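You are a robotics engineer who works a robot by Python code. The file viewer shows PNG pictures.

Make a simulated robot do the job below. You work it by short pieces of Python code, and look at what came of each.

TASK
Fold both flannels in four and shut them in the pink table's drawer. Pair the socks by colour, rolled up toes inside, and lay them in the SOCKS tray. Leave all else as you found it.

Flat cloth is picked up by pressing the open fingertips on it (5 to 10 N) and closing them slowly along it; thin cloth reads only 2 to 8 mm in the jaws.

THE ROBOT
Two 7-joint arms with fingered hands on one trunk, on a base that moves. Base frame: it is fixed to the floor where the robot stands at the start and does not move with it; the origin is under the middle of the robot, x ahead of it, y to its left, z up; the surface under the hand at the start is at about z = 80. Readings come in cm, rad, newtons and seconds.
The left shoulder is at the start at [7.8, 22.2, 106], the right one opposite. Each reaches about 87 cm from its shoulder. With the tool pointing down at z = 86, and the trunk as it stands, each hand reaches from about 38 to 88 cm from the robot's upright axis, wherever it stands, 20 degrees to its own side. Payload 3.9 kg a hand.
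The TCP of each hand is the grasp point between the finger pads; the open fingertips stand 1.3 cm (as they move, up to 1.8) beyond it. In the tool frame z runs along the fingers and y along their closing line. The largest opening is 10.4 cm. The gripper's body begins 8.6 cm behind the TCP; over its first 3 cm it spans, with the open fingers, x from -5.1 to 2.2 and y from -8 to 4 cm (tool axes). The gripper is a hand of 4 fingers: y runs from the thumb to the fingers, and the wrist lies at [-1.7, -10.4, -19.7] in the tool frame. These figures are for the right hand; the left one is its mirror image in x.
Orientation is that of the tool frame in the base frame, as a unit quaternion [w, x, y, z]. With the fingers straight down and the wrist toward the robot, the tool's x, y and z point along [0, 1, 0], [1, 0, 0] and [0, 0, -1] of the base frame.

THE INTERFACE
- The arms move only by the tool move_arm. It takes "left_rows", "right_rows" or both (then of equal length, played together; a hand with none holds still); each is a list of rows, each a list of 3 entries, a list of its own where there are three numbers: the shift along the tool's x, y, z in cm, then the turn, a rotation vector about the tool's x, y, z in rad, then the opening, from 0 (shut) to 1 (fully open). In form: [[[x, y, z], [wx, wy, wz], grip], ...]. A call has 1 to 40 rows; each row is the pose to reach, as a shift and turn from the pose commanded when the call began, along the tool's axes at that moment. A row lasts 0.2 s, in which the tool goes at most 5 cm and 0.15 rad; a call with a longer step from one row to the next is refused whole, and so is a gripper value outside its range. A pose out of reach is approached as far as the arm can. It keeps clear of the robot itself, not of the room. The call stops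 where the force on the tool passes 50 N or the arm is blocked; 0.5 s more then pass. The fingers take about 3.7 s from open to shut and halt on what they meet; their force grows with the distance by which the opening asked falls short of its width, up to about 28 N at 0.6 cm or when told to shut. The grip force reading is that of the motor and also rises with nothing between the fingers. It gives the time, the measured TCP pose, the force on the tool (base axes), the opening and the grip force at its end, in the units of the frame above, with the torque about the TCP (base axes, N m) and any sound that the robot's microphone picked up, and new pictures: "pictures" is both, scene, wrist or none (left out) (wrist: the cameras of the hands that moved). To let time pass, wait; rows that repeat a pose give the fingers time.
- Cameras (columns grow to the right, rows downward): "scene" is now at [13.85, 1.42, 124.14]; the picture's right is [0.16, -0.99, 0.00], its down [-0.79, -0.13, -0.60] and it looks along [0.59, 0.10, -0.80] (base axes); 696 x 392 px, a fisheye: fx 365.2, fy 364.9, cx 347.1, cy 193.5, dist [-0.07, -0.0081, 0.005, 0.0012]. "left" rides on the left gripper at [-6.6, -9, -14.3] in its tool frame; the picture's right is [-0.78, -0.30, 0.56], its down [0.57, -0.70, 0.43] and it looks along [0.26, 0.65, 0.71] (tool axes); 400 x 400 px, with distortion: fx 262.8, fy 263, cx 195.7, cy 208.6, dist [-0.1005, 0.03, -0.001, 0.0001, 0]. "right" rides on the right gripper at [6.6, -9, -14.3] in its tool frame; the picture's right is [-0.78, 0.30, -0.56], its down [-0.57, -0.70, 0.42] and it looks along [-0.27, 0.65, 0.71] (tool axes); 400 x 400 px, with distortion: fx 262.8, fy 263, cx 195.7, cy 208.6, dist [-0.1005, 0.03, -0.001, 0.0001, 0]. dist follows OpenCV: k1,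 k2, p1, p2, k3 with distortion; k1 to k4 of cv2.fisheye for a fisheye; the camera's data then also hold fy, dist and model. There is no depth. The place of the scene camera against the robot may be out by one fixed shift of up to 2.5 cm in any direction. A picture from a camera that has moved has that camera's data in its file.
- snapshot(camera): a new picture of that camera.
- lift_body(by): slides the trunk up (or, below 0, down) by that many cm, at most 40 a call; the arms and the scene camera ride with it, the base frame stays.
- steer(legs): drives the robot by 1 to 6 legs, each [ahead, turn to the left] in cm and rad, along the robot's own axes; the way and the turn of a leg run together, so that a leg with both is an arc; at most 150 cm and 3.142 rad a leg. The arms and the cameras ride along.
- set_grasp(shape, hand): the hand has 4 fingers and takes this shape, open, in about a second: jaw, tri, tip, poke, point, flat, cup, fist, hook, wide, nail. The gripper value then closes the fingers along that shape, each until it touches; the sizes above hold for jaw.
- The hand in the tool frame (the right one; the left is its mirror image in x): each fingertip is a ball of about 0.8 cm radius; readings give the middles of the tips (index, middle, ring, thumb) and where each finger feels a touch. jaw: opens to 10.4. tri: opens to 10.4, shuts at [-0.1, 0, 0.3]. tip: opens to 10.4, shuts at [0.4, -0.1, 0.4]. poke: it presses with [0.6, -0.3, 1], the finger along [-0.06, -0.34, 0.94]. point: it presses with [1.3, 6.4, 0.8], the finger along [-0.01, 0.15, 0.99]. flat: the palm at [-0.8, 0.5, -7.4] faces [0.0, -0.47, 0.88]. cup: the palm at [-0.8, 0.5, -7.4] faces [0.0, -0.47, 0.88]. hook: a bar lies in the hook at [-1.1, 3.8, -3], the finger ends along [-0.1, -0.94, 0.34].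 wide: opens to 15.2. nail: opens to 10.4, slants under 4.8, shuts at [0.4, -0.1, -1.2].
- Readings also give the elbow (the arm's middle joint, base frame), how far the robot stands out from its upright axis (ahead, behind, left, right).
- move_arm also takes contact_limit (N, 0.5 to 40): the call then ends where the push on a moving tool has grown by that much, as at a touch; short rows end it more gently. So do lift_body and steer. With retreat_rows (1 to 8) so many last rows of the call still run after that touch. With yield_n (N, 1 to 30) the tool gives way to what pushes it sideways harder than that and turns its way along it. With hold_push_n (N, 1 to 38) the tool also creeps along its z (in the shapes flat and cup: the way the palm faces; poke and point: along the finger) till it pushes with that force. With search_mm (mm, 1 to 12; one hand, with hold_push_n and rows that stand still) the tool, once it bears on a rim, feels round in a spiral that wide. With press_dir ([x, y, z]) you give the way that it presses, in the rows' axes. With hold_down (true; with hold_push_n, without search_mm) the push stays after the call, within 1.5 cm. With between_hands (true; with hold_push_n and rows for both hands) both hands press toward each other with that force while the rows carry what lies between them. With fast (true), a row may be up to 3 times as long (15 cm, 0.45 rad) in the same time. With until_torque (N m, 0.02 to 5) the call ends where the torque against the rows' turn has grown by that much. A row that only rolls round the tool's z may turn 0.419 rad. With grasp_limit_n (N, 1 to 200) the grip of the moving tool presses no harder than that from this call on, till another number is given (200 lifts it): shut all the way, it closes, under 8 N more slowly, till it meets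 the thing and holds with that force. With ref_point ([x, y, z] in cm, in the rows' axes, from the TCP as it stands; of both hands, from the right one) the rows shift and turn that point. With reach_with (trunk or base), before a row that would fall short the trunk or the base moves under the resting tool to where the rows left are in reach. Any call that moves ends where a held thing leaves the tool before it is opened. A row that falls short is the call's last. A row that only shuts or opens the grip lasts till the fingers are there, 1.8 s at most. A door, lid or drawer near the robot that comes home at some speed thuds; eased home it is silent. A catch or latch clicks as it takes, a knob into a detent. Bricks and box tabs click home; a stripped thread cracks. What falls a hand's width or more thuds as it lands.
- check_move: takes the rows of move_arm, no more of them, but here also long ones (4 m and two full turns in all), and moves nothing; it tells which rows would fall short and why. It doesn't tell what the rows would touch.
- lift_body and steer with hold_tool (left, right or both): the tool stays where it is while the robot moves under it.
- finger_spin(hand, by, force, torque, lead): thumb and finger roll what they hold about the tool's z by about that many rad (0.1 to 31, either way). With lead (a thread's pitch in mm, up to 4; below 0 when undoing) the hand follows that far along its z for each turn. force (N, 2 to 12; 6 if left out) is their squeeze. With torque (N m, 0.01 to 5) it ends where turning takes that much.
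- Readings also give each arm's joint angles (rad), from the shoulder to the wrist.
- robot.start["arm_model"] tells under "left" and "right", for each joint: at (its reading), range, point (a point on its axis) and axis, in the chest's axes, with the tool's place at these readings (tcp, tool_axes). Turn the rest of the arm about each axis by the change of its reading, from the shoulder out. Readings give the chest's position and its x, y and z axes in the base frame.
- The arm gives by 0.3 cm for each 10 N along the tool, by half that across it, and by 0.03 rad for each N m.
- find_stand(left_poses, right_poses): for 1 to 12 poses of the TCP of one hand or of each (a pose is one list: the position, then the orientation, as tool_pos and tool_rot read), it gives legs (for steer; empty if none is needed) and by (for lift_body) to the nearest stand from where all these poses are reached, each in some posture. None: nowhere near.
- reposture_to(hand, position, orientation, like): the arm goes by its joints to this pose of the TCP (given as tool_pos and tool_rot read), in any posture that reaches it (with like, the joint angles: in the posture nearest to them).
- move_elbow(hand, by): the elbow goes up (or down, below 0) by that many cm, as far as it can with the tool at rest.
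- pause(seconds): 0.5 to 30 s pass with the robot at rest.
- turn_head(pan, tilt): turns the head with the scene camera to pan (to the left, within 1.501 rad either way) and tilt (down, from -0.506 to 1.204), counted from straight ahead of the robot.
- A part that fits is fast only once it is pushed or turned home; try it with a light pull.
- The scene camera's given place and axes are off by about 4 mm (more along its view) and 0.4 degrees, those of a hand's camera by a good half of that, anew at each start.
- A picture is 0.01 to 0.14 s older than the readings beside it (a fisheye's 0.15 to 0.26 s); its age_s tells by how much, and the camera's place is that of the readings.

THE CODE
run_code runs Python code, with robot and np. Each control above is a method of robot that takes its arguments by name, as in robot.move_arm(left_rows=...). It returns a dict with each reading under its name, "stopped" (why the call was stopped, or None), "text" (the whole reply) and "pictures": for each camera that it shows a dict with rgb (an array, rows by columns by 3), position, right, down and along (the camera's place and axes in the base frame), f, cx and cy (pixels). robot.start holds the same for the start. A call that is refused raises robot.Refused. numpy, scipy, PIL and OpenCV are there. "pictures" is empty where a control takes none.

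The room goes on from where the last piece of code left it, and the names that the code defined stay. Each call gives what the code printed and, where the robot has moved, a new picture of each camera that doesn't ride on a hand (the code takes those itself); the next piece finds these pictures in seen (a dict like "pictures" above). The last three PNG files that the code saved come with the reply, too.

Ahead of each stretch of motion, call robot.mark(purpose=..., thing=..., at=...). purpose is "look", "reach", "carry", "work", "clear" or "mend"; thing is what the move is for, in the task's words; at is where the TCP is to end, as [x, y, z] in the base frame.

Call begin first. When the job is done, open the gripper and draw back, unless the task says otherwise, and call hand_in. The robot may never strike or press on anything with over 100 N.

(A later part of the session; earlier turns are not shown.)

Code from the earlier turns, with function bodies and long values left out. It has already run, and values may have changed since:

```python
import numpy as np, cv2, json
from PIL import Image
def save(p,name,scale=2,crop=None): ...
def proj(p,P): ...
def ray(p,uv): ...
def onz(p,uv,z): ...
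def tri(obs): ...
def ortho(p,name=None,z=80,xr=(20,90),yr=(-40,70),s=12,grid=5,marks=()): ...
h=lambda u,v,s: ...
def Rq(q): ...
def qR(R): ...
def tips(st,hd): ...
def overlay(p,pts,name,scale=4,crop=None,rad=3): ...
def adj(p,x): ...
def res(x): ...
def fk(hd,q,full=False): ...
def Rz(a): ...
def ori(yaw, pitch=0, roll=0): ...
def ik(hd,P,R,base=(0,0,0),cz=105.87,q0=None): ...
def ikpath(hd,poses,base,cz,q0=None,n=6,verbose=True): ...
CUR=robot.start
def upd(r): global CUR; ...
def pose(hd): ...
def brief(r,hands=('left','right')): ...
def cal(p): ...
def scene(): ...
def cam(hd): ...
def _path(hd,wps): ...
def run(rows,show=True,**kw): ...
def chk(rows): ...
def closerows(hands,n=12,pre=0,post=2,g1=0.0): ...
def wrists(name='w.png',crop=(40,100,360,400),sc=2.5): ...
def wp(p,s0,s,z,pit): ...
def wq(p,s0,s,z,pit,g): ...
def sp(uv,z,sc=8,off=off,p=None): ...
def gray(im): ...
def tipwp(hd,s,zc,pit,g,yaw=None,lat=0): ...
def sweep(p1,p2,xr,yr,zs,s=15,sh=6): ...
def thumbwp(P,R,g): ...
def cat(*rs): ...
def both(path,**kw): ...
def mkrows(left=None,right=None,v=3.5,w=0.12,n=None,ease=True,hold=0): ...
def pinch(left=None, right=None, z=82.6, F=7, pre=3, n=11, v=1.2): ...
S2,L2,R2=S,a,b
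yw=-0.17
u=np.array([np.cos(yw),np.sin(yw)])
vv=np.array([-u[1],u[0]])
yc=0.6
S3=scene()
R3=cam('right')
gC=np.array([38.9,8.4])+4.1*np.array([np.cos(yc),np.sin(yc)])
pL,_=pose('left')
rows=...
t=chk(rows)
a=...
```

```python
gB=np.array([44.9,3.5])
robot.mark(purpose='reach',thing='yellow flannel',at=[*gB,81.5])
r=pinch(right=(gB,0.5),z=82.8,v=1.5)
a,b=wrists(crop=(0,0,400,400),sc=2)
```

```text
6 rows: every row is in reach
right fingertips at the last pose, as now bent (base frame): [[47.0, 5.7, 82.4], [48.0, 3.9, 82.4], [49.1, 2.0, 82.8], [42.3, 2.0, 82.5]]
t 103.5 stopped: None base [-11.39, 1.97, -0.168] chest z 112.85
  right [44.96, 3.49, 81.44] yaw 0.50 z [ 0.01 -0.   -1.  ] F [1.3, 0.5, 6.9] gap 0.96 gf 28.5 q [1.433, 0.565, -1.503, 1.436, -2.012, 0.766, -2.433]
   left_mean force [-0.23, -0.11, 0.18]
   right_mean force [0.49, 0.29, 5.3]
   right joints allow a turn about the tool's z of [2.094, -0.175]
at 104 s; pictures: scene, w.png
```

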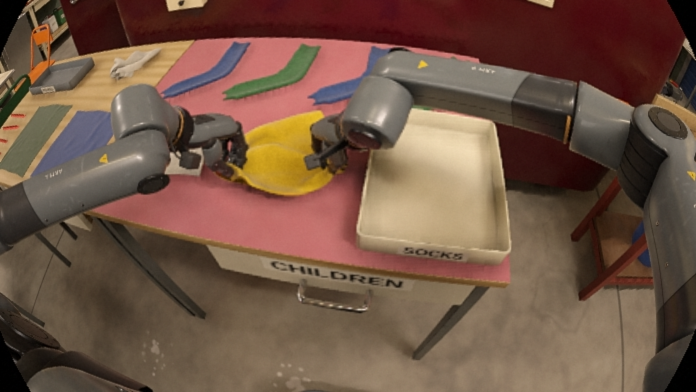

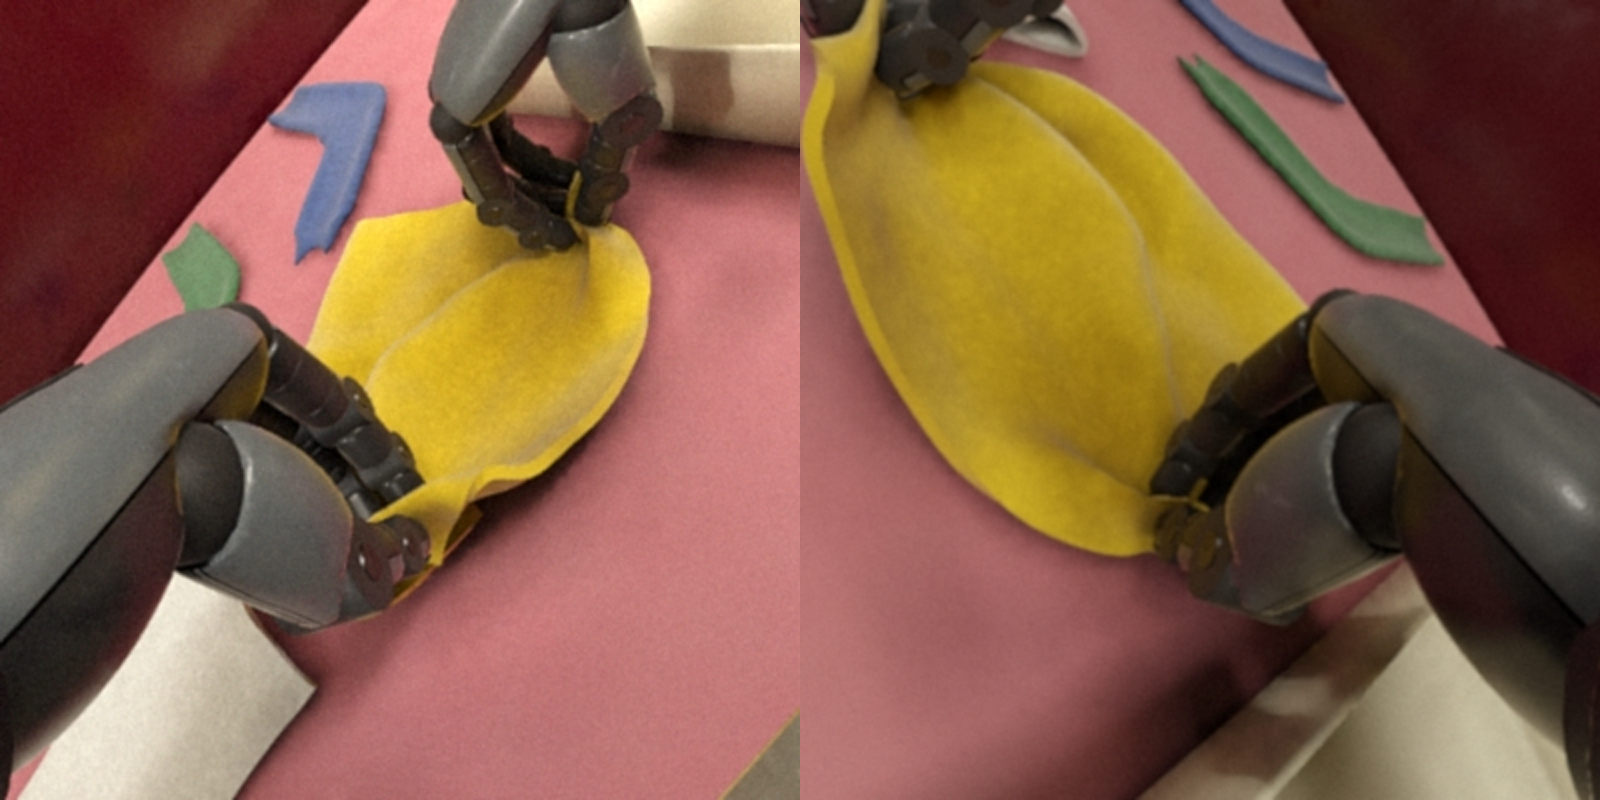

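```python
def pair(path,yl,yr,**kw):
    # path rows: centre s along u from c0, half spacing, z, pitch, grip
    return mkrows(left=[([*(c0+s*u+hs*vv),z],ori(yl,pit),g) for s,hs,z,pit,g in path],right=[([*(c0+s*u-hs*vv),z],ori(yr,pit),g) for s,hs,z,pit,g in path],**kw)
c0=np.array([37.2,14.8])
pL,_=pose('left'); pR,_=pose('right')
Lw_=[(pL+[1.5,0.3,4],ori(-0.6,0.05),0),([*(c0+12*u+9.0*vv),99],ori(-0.75,0.25),0),([*(c0+21.5*u+9.3*vv),107],ori(-0.8,0.35),0)]
Rw_=[(pR+[0,0.3,7.5],ori(0.35,0.05),0),([*(c0+12*u-9.0*vv),99],ori(0.2,0.25),0),([*(c0+21.5*u-9.3*vv),107],ori(0.12,0.35),0)]
rows=mkrows(left=Lw_,right=Rw_,v=2.5); t=chk(rows)
if 'every row' in t:
    robot.mark(purpose='work',thing='yellow flannel',at=np.round(Lw_[-1][0],1).tolist())
    r=run(rows)
    a,b=wrists(crop=(0,0,400,400),sc=2); S=scene(); save(S,'s.png',5,(160,0,420,180))
```

```text
17 rows: every row is in reach
left fingertips at the last pose, as now bent (base frame): [[60.4, 18.9, 106.9], [61.6, 20.3, 107.0], [62.6, 22.0, 107.1], [59.7, 20.5, 106.8]]
right fingertips at the last pose, as now bent (base frame): [[58.0, 2.9, 106.7], [58.2, 1.0, 106.7], [58.1, -0.9, 106.8], [56.6, 1.9, 106.4]]
t 107.3 stopped: None base [-11.39, 1.98, -0.168] chest z 112.84
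  left [60.08, 20.28, 106.88] yaw -0.79 z [ 0.24 -0.24 -0.94] F [-0.3, -0.2, 0.3] gap 0.54 gf 28.6 q [0.784, 1.281, -0.386, 1.674, 1.634, -0.965, -0.18]
  right [56.96, 1.91, 106.55] yaw 0.13 z [ 0.33  0.04 -0.94] F [-0.2, 0.1, 0.0] gap 0.72 gf 28.2 q [1.745, 0.607, -1.312, 1.297, -2.101, 0.986, -2.164]
   left joints allow a turn about the tool's z of [1.396, -3.316]
   right joints allow a turn about the tool's z of [1.396, -0.524]
at 108 s; pictures: scene, w.png, s.png
```

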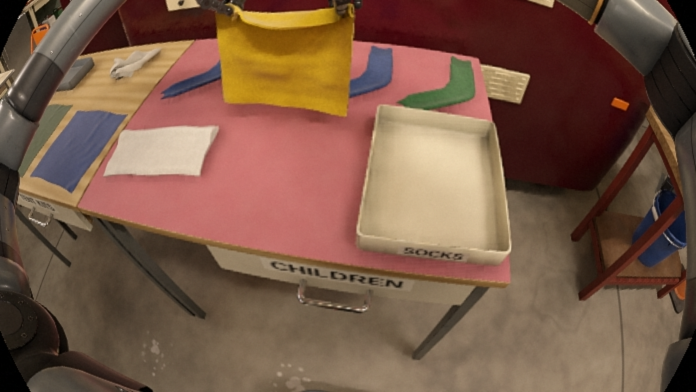

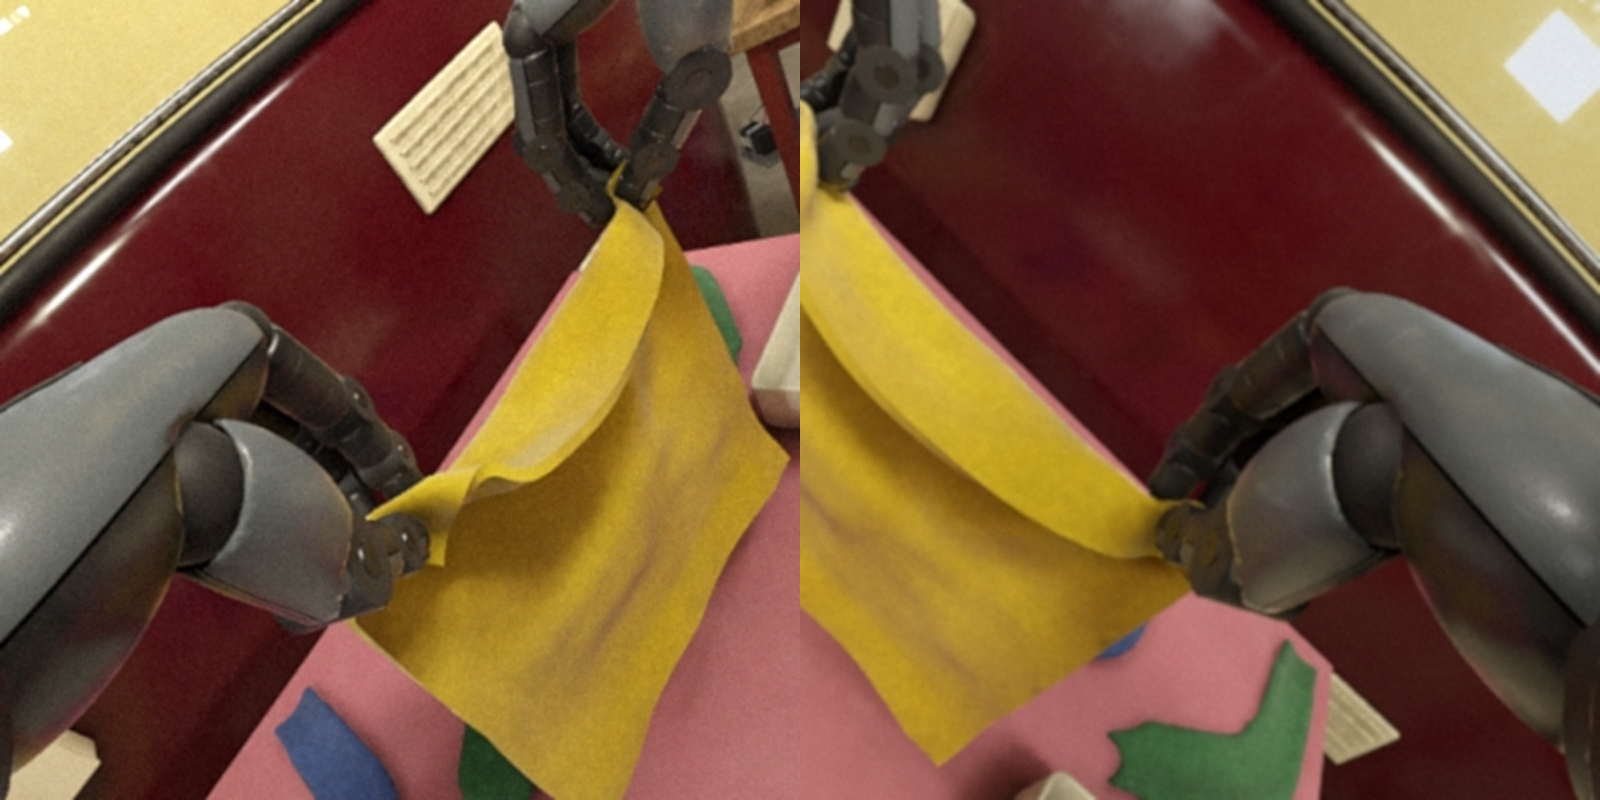

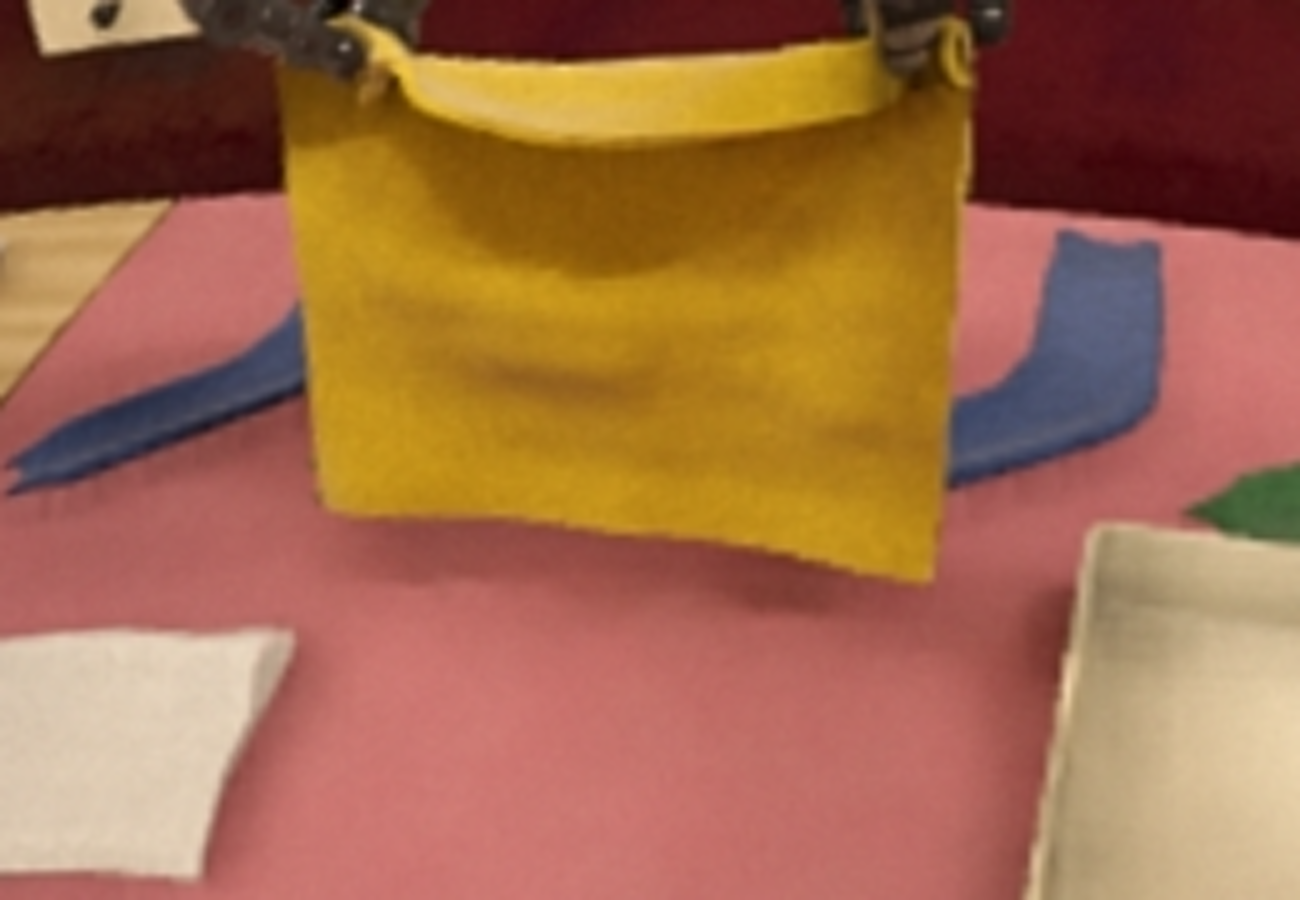

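```python
X,e=tri([(a,h(787,457,2)),(b,h(140,767,2))]); print(X,e)
zt=106.6-(X[2]-80.6); print('touchdown z',zt)
dn=[(21.6,9.4,zt+0.8,0.35,0),(17,9.4,zt-3,0.3,0),(9,9.4,zt-11.2,0.2,0),(2.0,9.4,85.0,0.08,0),(0,9.4,83.2,0.02,0),(0.3,9.4,82.1,0.0,0)]
rows=pair(dn,-0.8,0.12,v=2.2); t=chk(rows)
if 'every row' in t:
    robot.mark(purpose='work',thing='yellow flannel',at=[*(c0+9.4*vv).round(1),82])
    r=run(rows)
    a,b=wrists(crop=(0,0,400,400),sc=2); S=scene(); save(S,'s.png',5,(160,60,420,240))
```

```text
[55.61  0.82 84.51] [0.19, 0.19]
touchdown z 102.68999999999998
20 rows: every row is in reach
left fingertips at the last pose, as now bent (base frame): [[39.4, 22.6, 81.7], [40.7, 24.1, 81.8], [41.7, 25.7, 82.1], [38.8, 24.3, 82.1]]
right fingertips at the last pose, as now bent (base frame): [[37.0, 6.6, 81.7], [37.3, 4.7, 81.7], [37.0, 2.8, 82.0], [35.7, 5.5, 82.0]]
t 113.4 stopped: None base [-11.39, 1.97, -0.168] chest z 112.77
  left [39.02, 24.11, 82.06] yaw -0.80 z [ 0. -0. -1.] F [-0.4, 0.0, 0.2] gap 0.54 gf 27.6 q [-0.094, 1.689, -0.333, 2.279, 1.3, -0.527, 0.126]
  right [35.9, 5.69, 82.05] yaw 0.11 z [ 0.01  0.   -1.  ] F [-0.1, 0.4, 0.4] gap 0.69 gf 28.0 q [1.506, 0.504, -1.517, 1.766, -2.295, 1.197, -1.648]
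   left joints allow a turn about the tool's z of [3.316, -1.571]
   right joints allow a turn about the tool's z of [5.236, -0.873]
at 113 s; pictures: scene, w.png, s.png
```

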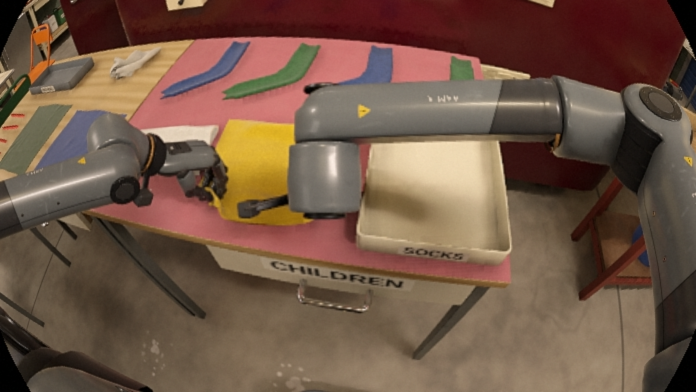

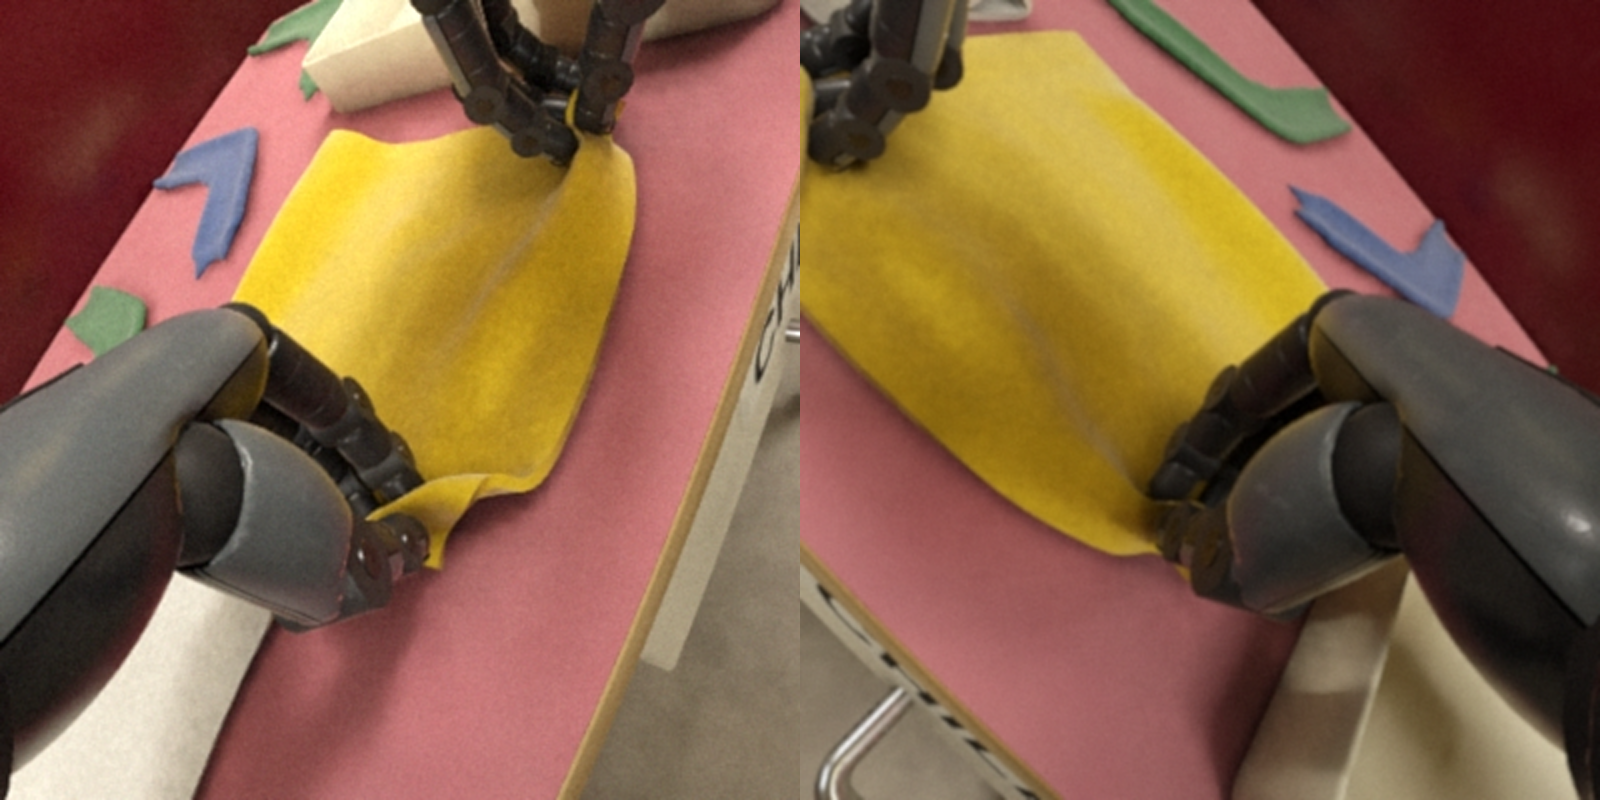

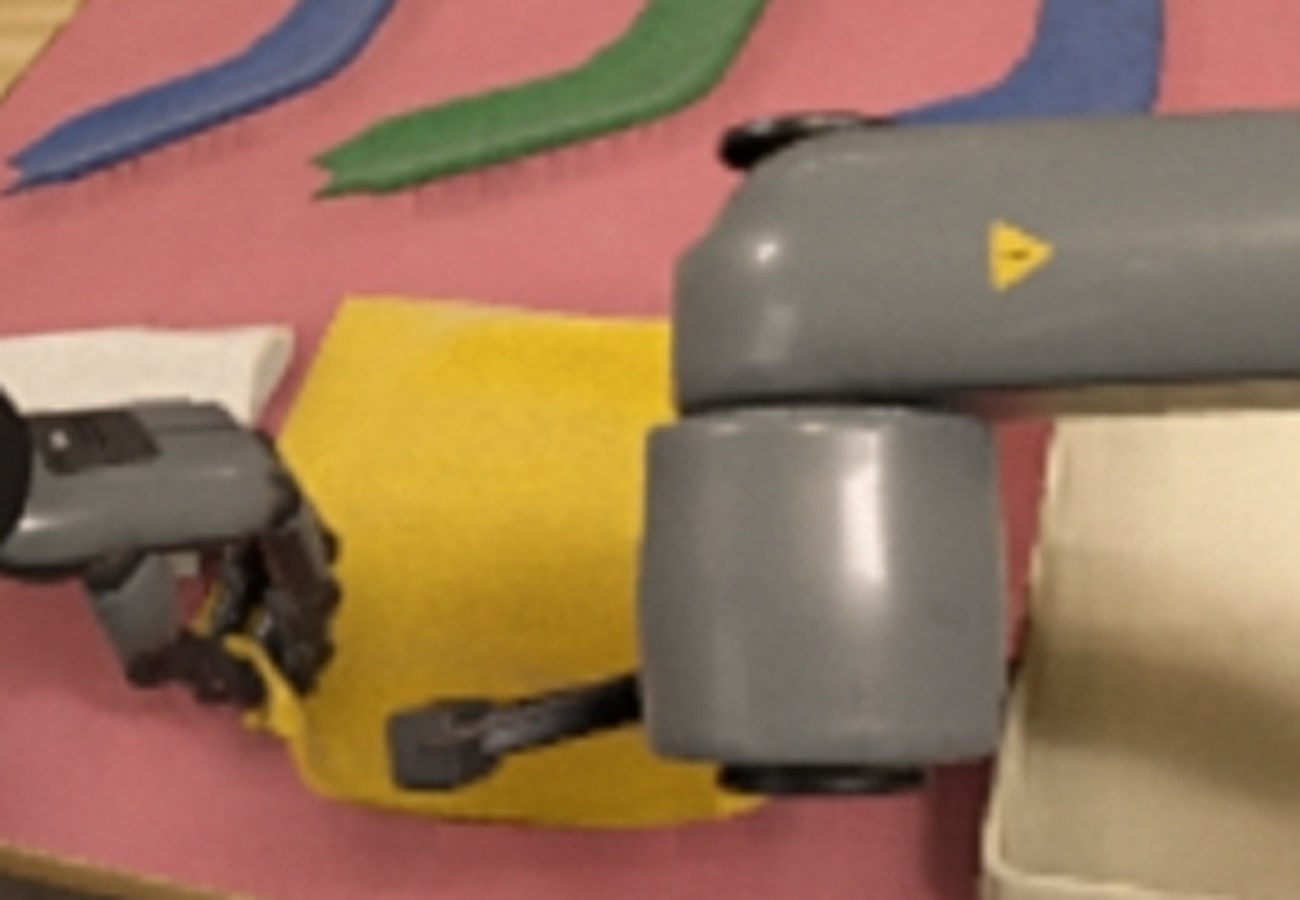

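```python
FLy=onz(b,h(274,31,2),80.8); FRy=onz(a,h(332,130,2),80.8); print(FLy,FRy,onz(S,np.array(h(345,296,5))+[160,60],81.2))
pL,RL=pose('left'); pR,RR=pose('right')
op=mkrows(left=[(pL-1.8*RL[:,1]+[0,0,-0.3],RL,0.4)],right=[(pR-1.8*RR[:,1]+[0,0,-0.3],RR,0.4)],n=8,ease=False)
robot.mark(purpose='clear',thing='yellow flannel',at=(pL-1.8*RL[:,1]).round(1).tolist())
r=run(op)
pL,RL=pose('left'); pR,RR=pose('right')
ml=FLy[:2]-12.9*u-3.2*vv; mr=FRy[:2]-12.9*u+3.2*vv; print(ml,mr)
rows=mkrows(left=[(pL+[0.3,0,3.5],RL,0.42),([*(ml-3*u),87],ori(yw-0.15),0.43),([*ml,86.0],ori(yw),0.43)],right=[(pR+[0.3,0,3.5],RR,0.42),([*(mr-3*u),87],ori(yw+0.05),0.43),([*mr,86.0],ori(yw),0.43)],v=2.2)
t=chk(rows)
if 'every row' in t:
    robot.mark(purpose='reach',thing='yellow flannel',at=[*ml.round(1),86])
    r=run(rows)
    a,b=cam('left'),cam('right'); S=scene()
    A=ortho(a,None,z=80.7,xr=(30,64),yr=(6,32),s=22,grid=2,marks=tips(CUR,'left'))
    B=ortho(b,None,z=80.7,xr=(30,64),yr=(-6,20),s=22,grid=2,marks=tips(CUR,'right'))
    Image.fromarray(np.hstack([A,B])).save('o.png')
    ortho(S,'o2.png',z=81.2,xr=(26,64),yr=(-6,32),s=22,grid=2)
```

```text
[59.2690111  26.06083491 80.8       ] [57.59697682 -2.83179078 80.8       ] [59.61238624 25.63912907 81.2       ]
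t 115.5 stopped: None base [-11.39, 1.97, -0.168] chest z 112.77
  left [37.86, 25.43, 81.8] yaw -0.80 z [ 0. -0. -1.] F [0.0, 0.0, 0.7] gap 3.9 gf 0.0 q [-0.206, 1.817, -0.288, 2.297, 1.347, -0.396, 0.122]
  right [34.15, 5.48, 81.72] yaw 0.11 z [ 0.01  0.   -1.  ] F [-0.1, 0.3, 0.3] gap 3.99 gf 0.0 q [1.504, 0.515, -1.527, 1.827, -2.318, 1.223, -1.599]
   left joints allow a turn about the tool's z of [0.0, 0.0]
   right joints allow a turn about the tool's z of [5.236, -0.873]
[46.01358409 25.08941596] [45.42431684  2.50453278]
11 rows: every row is in reach
left fingertips at the last pose, as now bent (base frame): [[48.7, 23.6, 85.6], [49.1, 25.6, 85.6], [49.4, 27.7, 86.0], [43.1, 25.5, 85.7]]
right fingertips at the last pose, as now bent (base frame): [[48.4, 3.0, 85.5], [48.2, 1.0, 85.5], [47.7, -1.1, 85.9], [42.6, 3.0, 85.7]]
t 118.0 stopped: None base [-11.39, 1.97, -0.168] chest z 112.75
  left [46.04, 25.05, 86.03] yaw -0.17 z [-0. -0. -1.] F [-0.2, -0.1, 0.2] gap 4.29 gf 0.0 q [0.161, 1.485, -0.443, 2.213, 0.819, -0.944, 0.939]
  right [45.51, 2.55, 85.9] yaw -0.17 z [-0.  0. -1.] F [0.2, 0.0, -0.3] gap 4.38 gf 0.0 q [1.552, 0.473, -1.454, 1.456, -2.164, 1.251, -1.698]
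   left joints allow a turn about the tool's z of [3.665, -1.047]
   right joints allow a turn about the tool's z of [1.571, -0.873]
at 118 s; pictures: scene, o.png, o2.png
```

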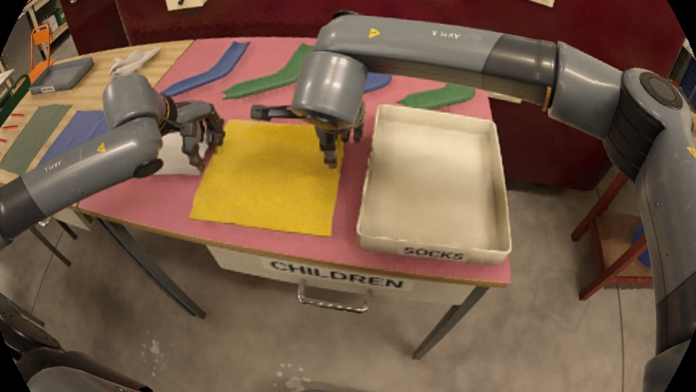

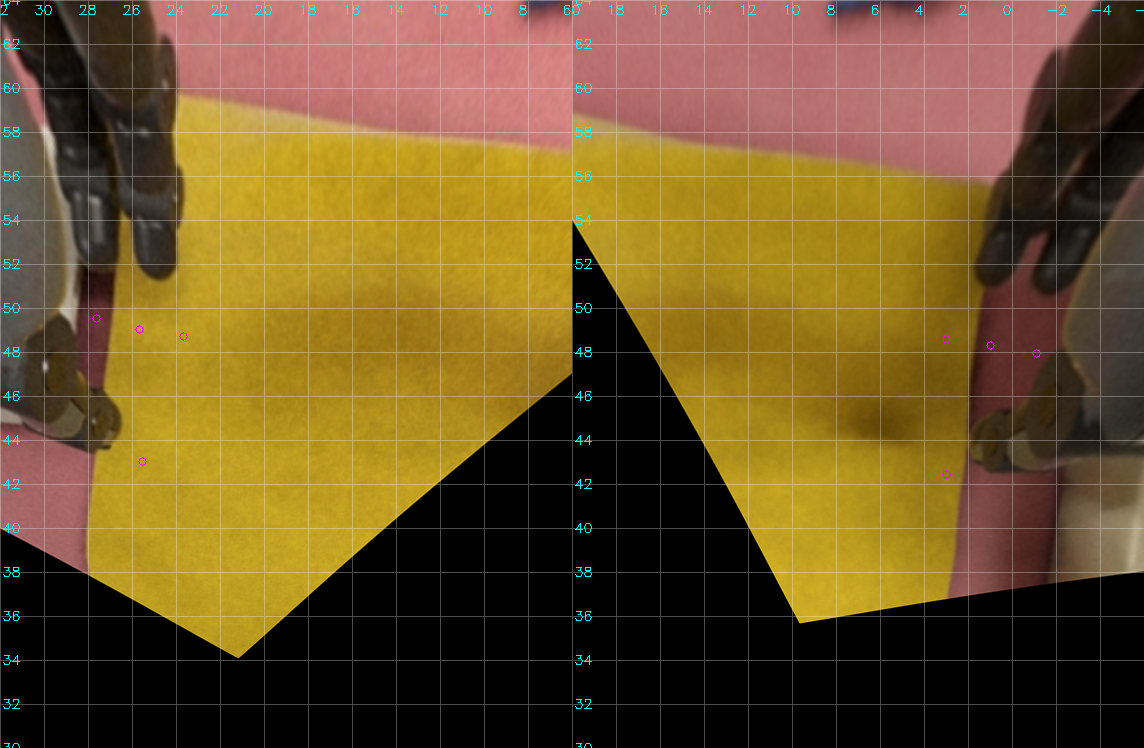

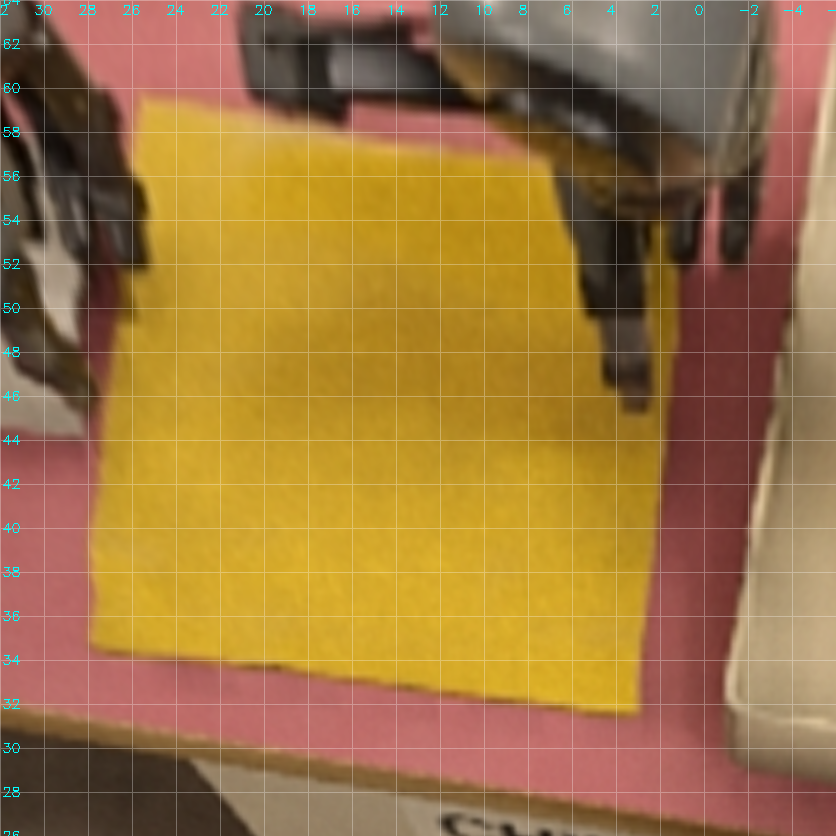

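```python
yw=-0.125; u=np.array([np.cos(yw),np.sin(yw)]); vv=np.array([-u[1],u[0]]); yr_=yw
ml=np.array([46.65,23.95]); mr=np.array([44.25,5.05])
robot.mark(purpose='reach',thing='yellow flannel',at=[*ml,81.5])
r=pinch((ml,yw),(mr,yw),v=1.5)
a,b=wrists(crop=(0,0,400,400),sc=2)
ok=r is not None and min(r['left_finger_gap'],r['right_finger_gap'])>0.3
if ok:
    c0=(pose('left')[0][:2]+pose('right')[0][:2])/2; hs=np.linalg.norm(pose('left')[0]-pose('right')[0])/2-0.1
    rows=pair([(0,hs,86,0,0),(-0.5,hs,91,0,0),(-2,hs,94.5,-0.03,0)],yw,yw,v=2.2); t=chk(rows)
    if 'every row' in t:
        robot.mark(purpose='work',thing='yellow flannel',at=[*(c0-2*u+hs*vv).round(1),94.5])
        r=run(rows)
        a,b=wrists('w2.png',crop=(0,0,400,400),sc=2); S=scene(); save(S,'s.png',5,(160,40,420,220))
```

```text
5 rows: every row is in reach
left fingertips at the last pose, as now bent (base frame): [[49.4, 22.7, 82.2], [49.7, 24.7, 82.2], [50.0, 26.8, 82.6], [43.6, 24.3, 82.2]]
right fingertips at the last pose, as now bent (base frame): [[47.3, 5.6, 82.2], [47.1, 3.6, 82.2], [46.8, 1.5, 82.7], [41.2, 5.4, 82.3]]
t 125.9 stopped: None base [-11.39, 1.97, -0.168] chest z 112.77
  left [46.7, 23.92, 81.5] yaw -0.13 z [ 0.01  0.   -1.  ] F [0.1, 0.7, 7.7] gap 0.96 gf 28.2 q [0.187, 1.323, -0.56, 2.136, 0.609, -0.976, 1.004]
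  right [44.27, 5.03, 81.43] yaw -0.12 z [ 0.01 -0.   -1.  ] F [0.8, -0.5, 9.0] gap 0.87 gf 28.1 q [1.51, 0.374, -1.508, 1.408, -2.239, 1.203, -1.653]
   left_mean force [0.37, -0.07, 5.87]
   right_mean force [0.6, 0.1, 5.82]
   left joints allow a turn about the tool's z of [3.84, -0.524]
   right joints allow a turn about the tool's z of [1.396, -0.873]
9 rows: every row is in reach
left fingertips at the last pose, as now bent (base frame): [[45.7, 23.2, 93.7], [46.2, 25.0, 93.6], [45.9, 27.0, 94.0], [44.1, 24.1, 94.1]]
right fingertips at the last pose, as now bent (base frame): [[43.7, 6.0, 93.7], [43.4, 4.1, 93.7], [42.8, 2.3, 94.0], [41.9, 5.5, 94.0]]
t 128.2 stopped: None base [-11.39, 1.97, -0.168] chest z 112.75
  left [44.66, 24.09, 94.02] yaw -0.12 z [-0.04  0.01 -1.  ] F [0.0, 0.1, -0.1] gap 0.9 gf 27.7 q [0.215, 1.585, -0.264, 2.309, 1.052, -1.133, 0.967]
  right [42.39, 5.39, 94.09] yaw -0.13 z [-0.04  0.   -1.  ] F [0.1, 0.1, -0.7] gap 0.72 gf 28.5 q [1.677, 0.494, -1.365, 1.522, -2.012, 1.377, -1.744]
   left joints allow a turn about the tool's z of [3.84, -0.524]
   right joints allow a turn about the tool's z of [1.571, -0.873]
at 129 s; pictures: scene, w.png, w2.png, s.png
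```

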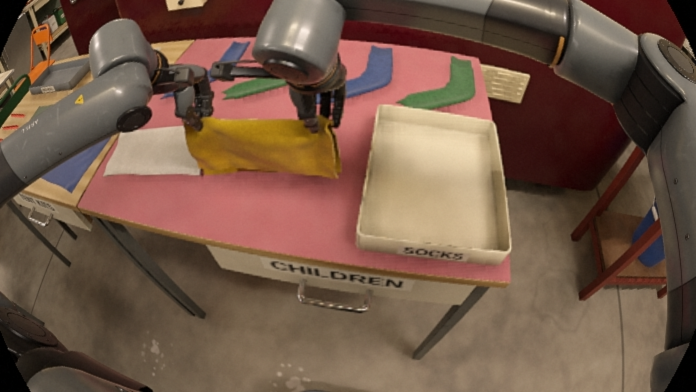

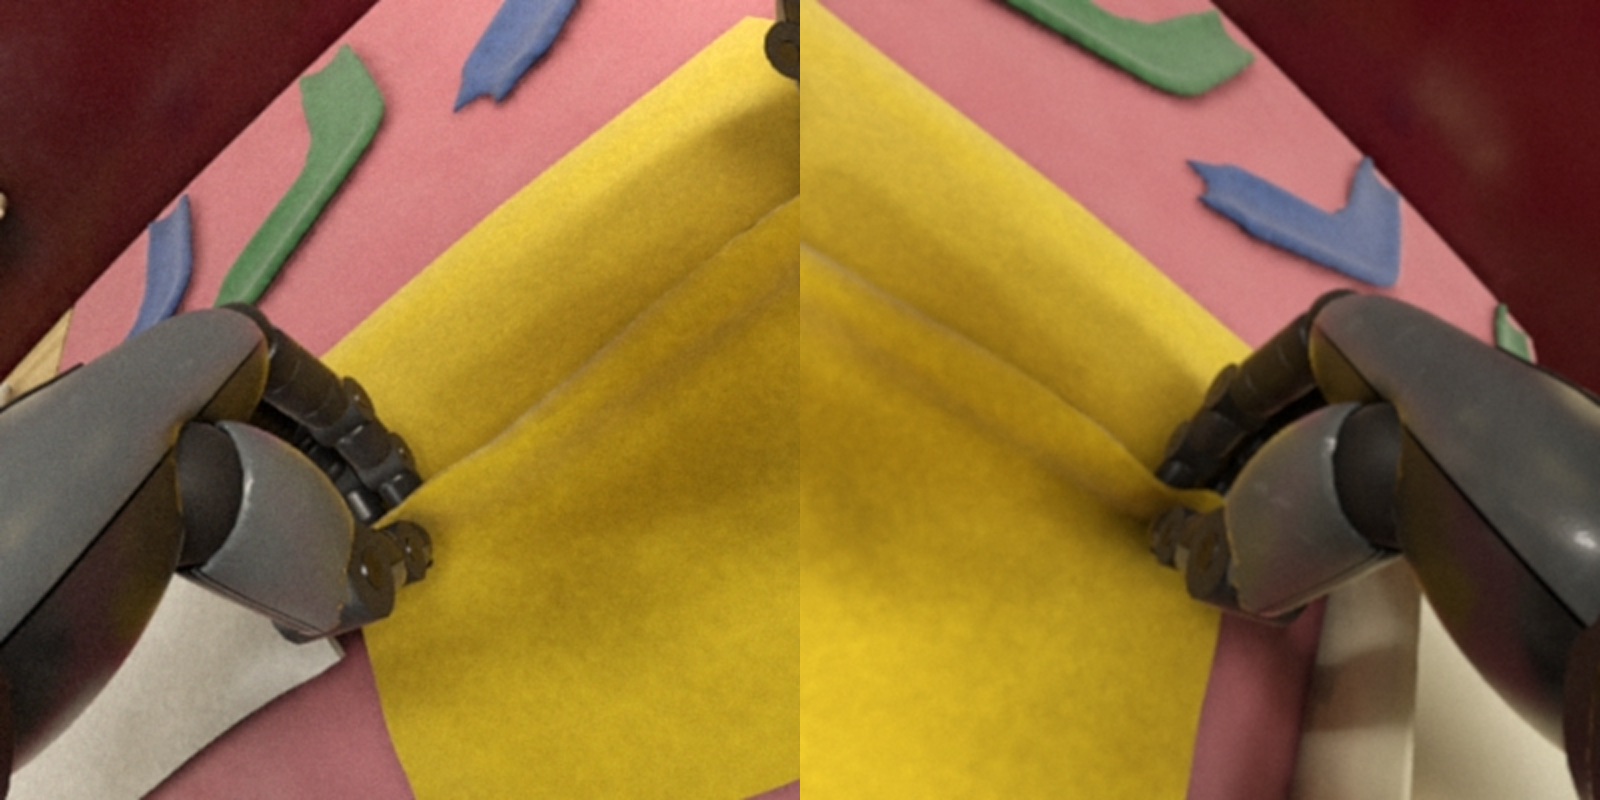

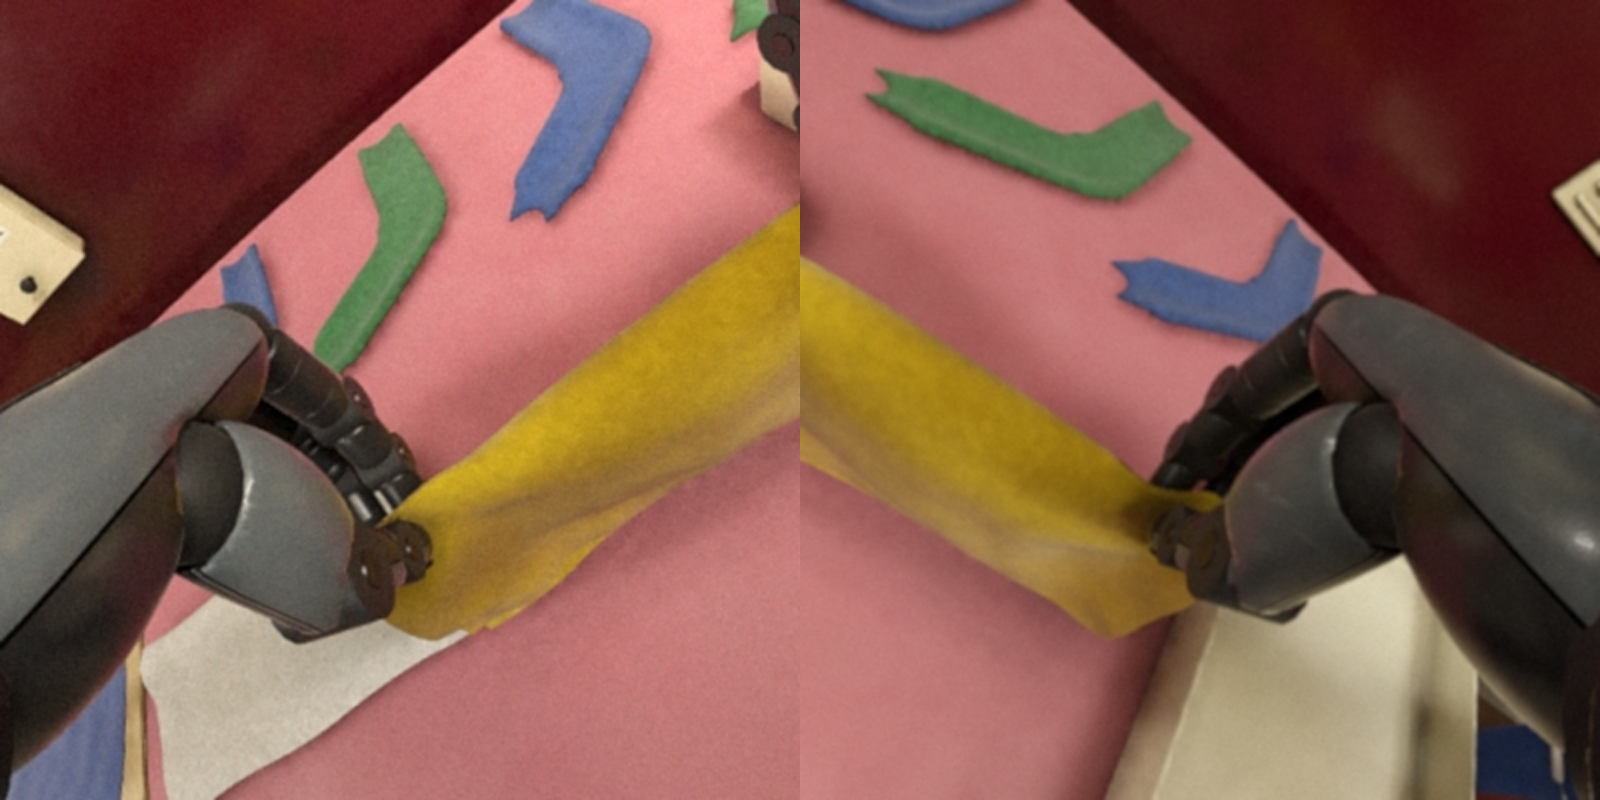

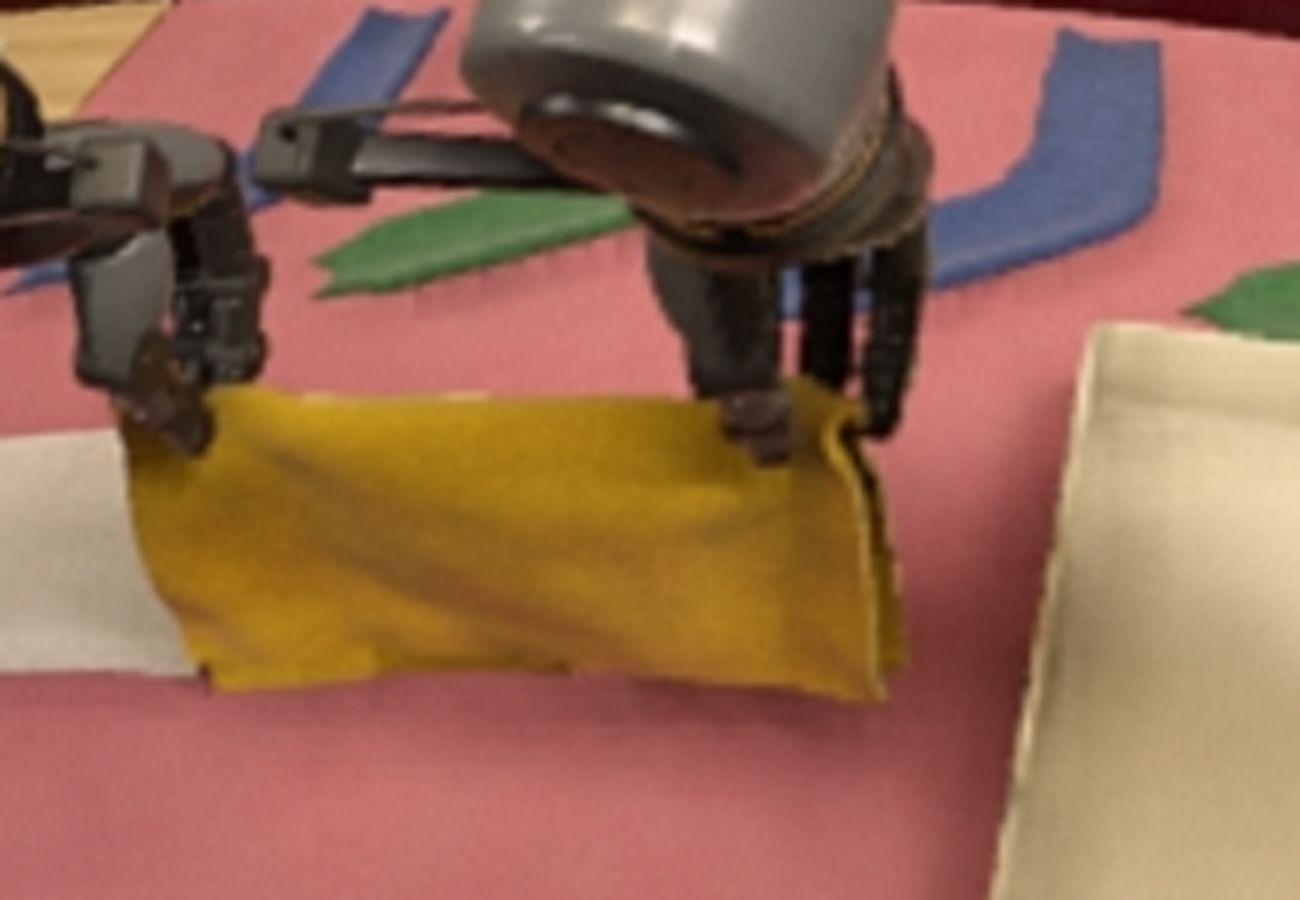

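```python
ims=[robot.snapshot(camera='scene')['pictures']['scene']['rgb'].astype(float) for _ in range(4)]
m=np.mean(ims,0).astype(np.uint8); save(m,'s.png',9,(178,105,350,190))
ims=[cam('left')['rgb'].astype(float) for _ in range(4)]
m=np.mean(ims,0).astype(np.uint8); save(m,'l.png',5,(170,180,400,340))
o=np.array([160,40])
print(tri([(S,np.array(h(884,702,5))+o),(b,h(312,640,2))]),tri([(S,np.array(h(213,690,5))+o),(a,h(488,629,2))]))
```

```text
(array([40.28,  2.25, 83.91]), [0.11, 0.11]) (array([44.07, 27.61, 80.51]), [0.1, 0.1])
at 132 s; pictures: s.png, l.png
```

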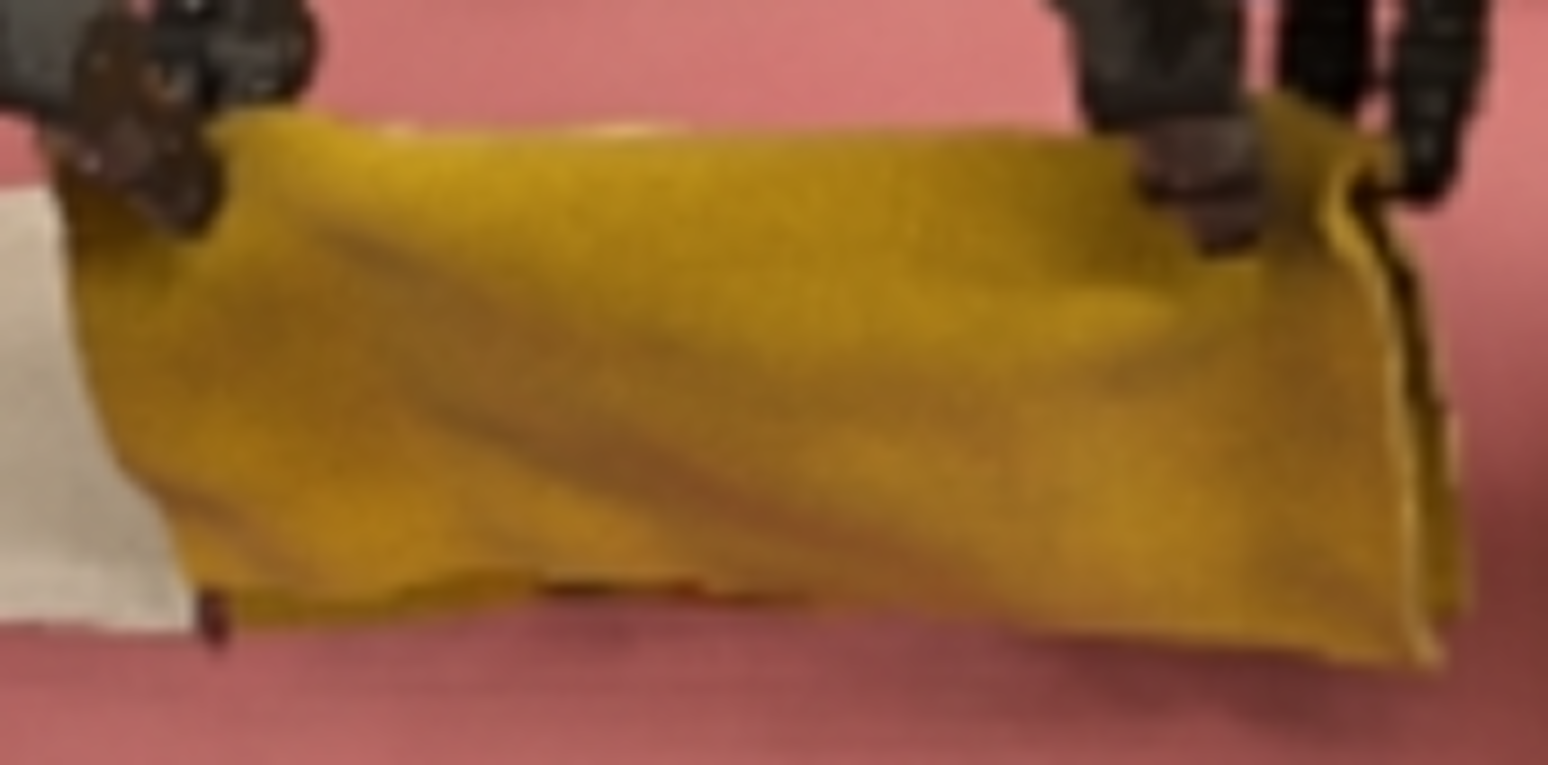

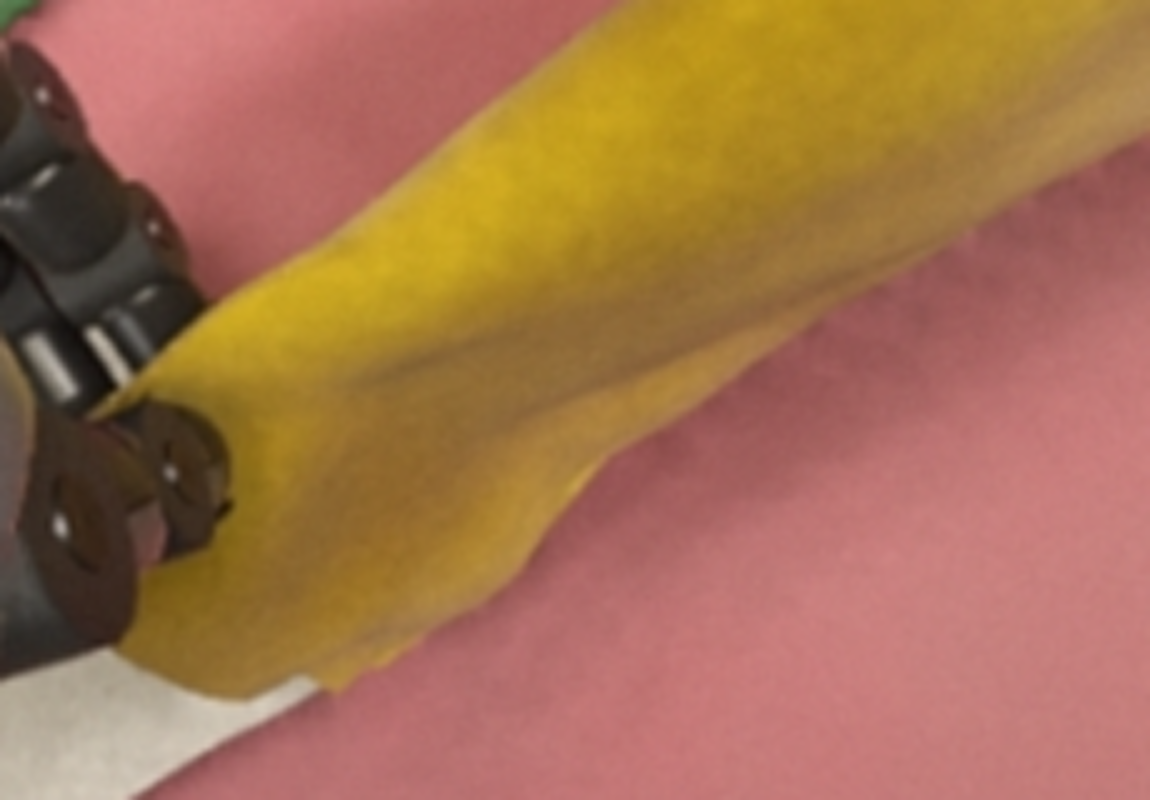

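```python
c0=c0-0.8*vv
dn=[(-6,hs,94.2,-0.05,0),(-9,hs,92.6,-0.08,0),(-7,hs,90.6,-0.14,0),(-2.2,hs,86.5,-0.22,0),(2.8,hs,83.0,-0.3,0)]
rows=pair(dn,yw,yw,v=1.8); t=chk(rows)
if 'every row' in t:
    robot.mark(purpose='work',thing='yellow flannel',at=[*(c0+2.8*u+hs*vv).round(1),83])
    r=run(rows)
    a,b=wrists(crop=(0,0,400,400),sc=2); S=scene(); save(S,'s.png',5,(160,80,420,260))
```

```text
18 rows: every row is in reach
left fingertips at the last pose, as now bent (base frame): [[50.2, 21.7, 82.4], [50.6, 23.6, 82.2], [50.4, 25.5, 82.8], [48.8, 22.6, 83.2]]
right fingertips at the last pose, as now bent (base frame): [[48.0, 4.7, 82.3], [47.9, 2.8, 82.3], [47.3, 0.9, 82.7], [46.5, 4.1, 83.0]]
t 136.2 stopped: None base [-11.39, 1.97, -0.168] chest z 112.73
  left [49.44, 22.66, 82.94] yaw -0.12 z [-0.29  0.03 -0.96] F [-0.1, 0.1, -0.1] gap 0.81 gf 27.7 q [0.56, 1.185, -0.665, 1.888, 1.025, -1.307, 0.771]
  right [46.92, 4.05, 82.89] yaw -0.12 z [-0.29  0.04 -0.96] F [0.1, 0.1, -0.4] gap 0.69 gf 28.1 q [1.484, 0.318, -1.405, 1.047, -1.869, 1.225, -2.098]
   left joints allow a turn about the tool's z of [2.094, -0.524]
   right joints allow a turn about the tool's z of [0.873, -0.698]
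at 136 s; pictures: scene, w.png, s.png
```

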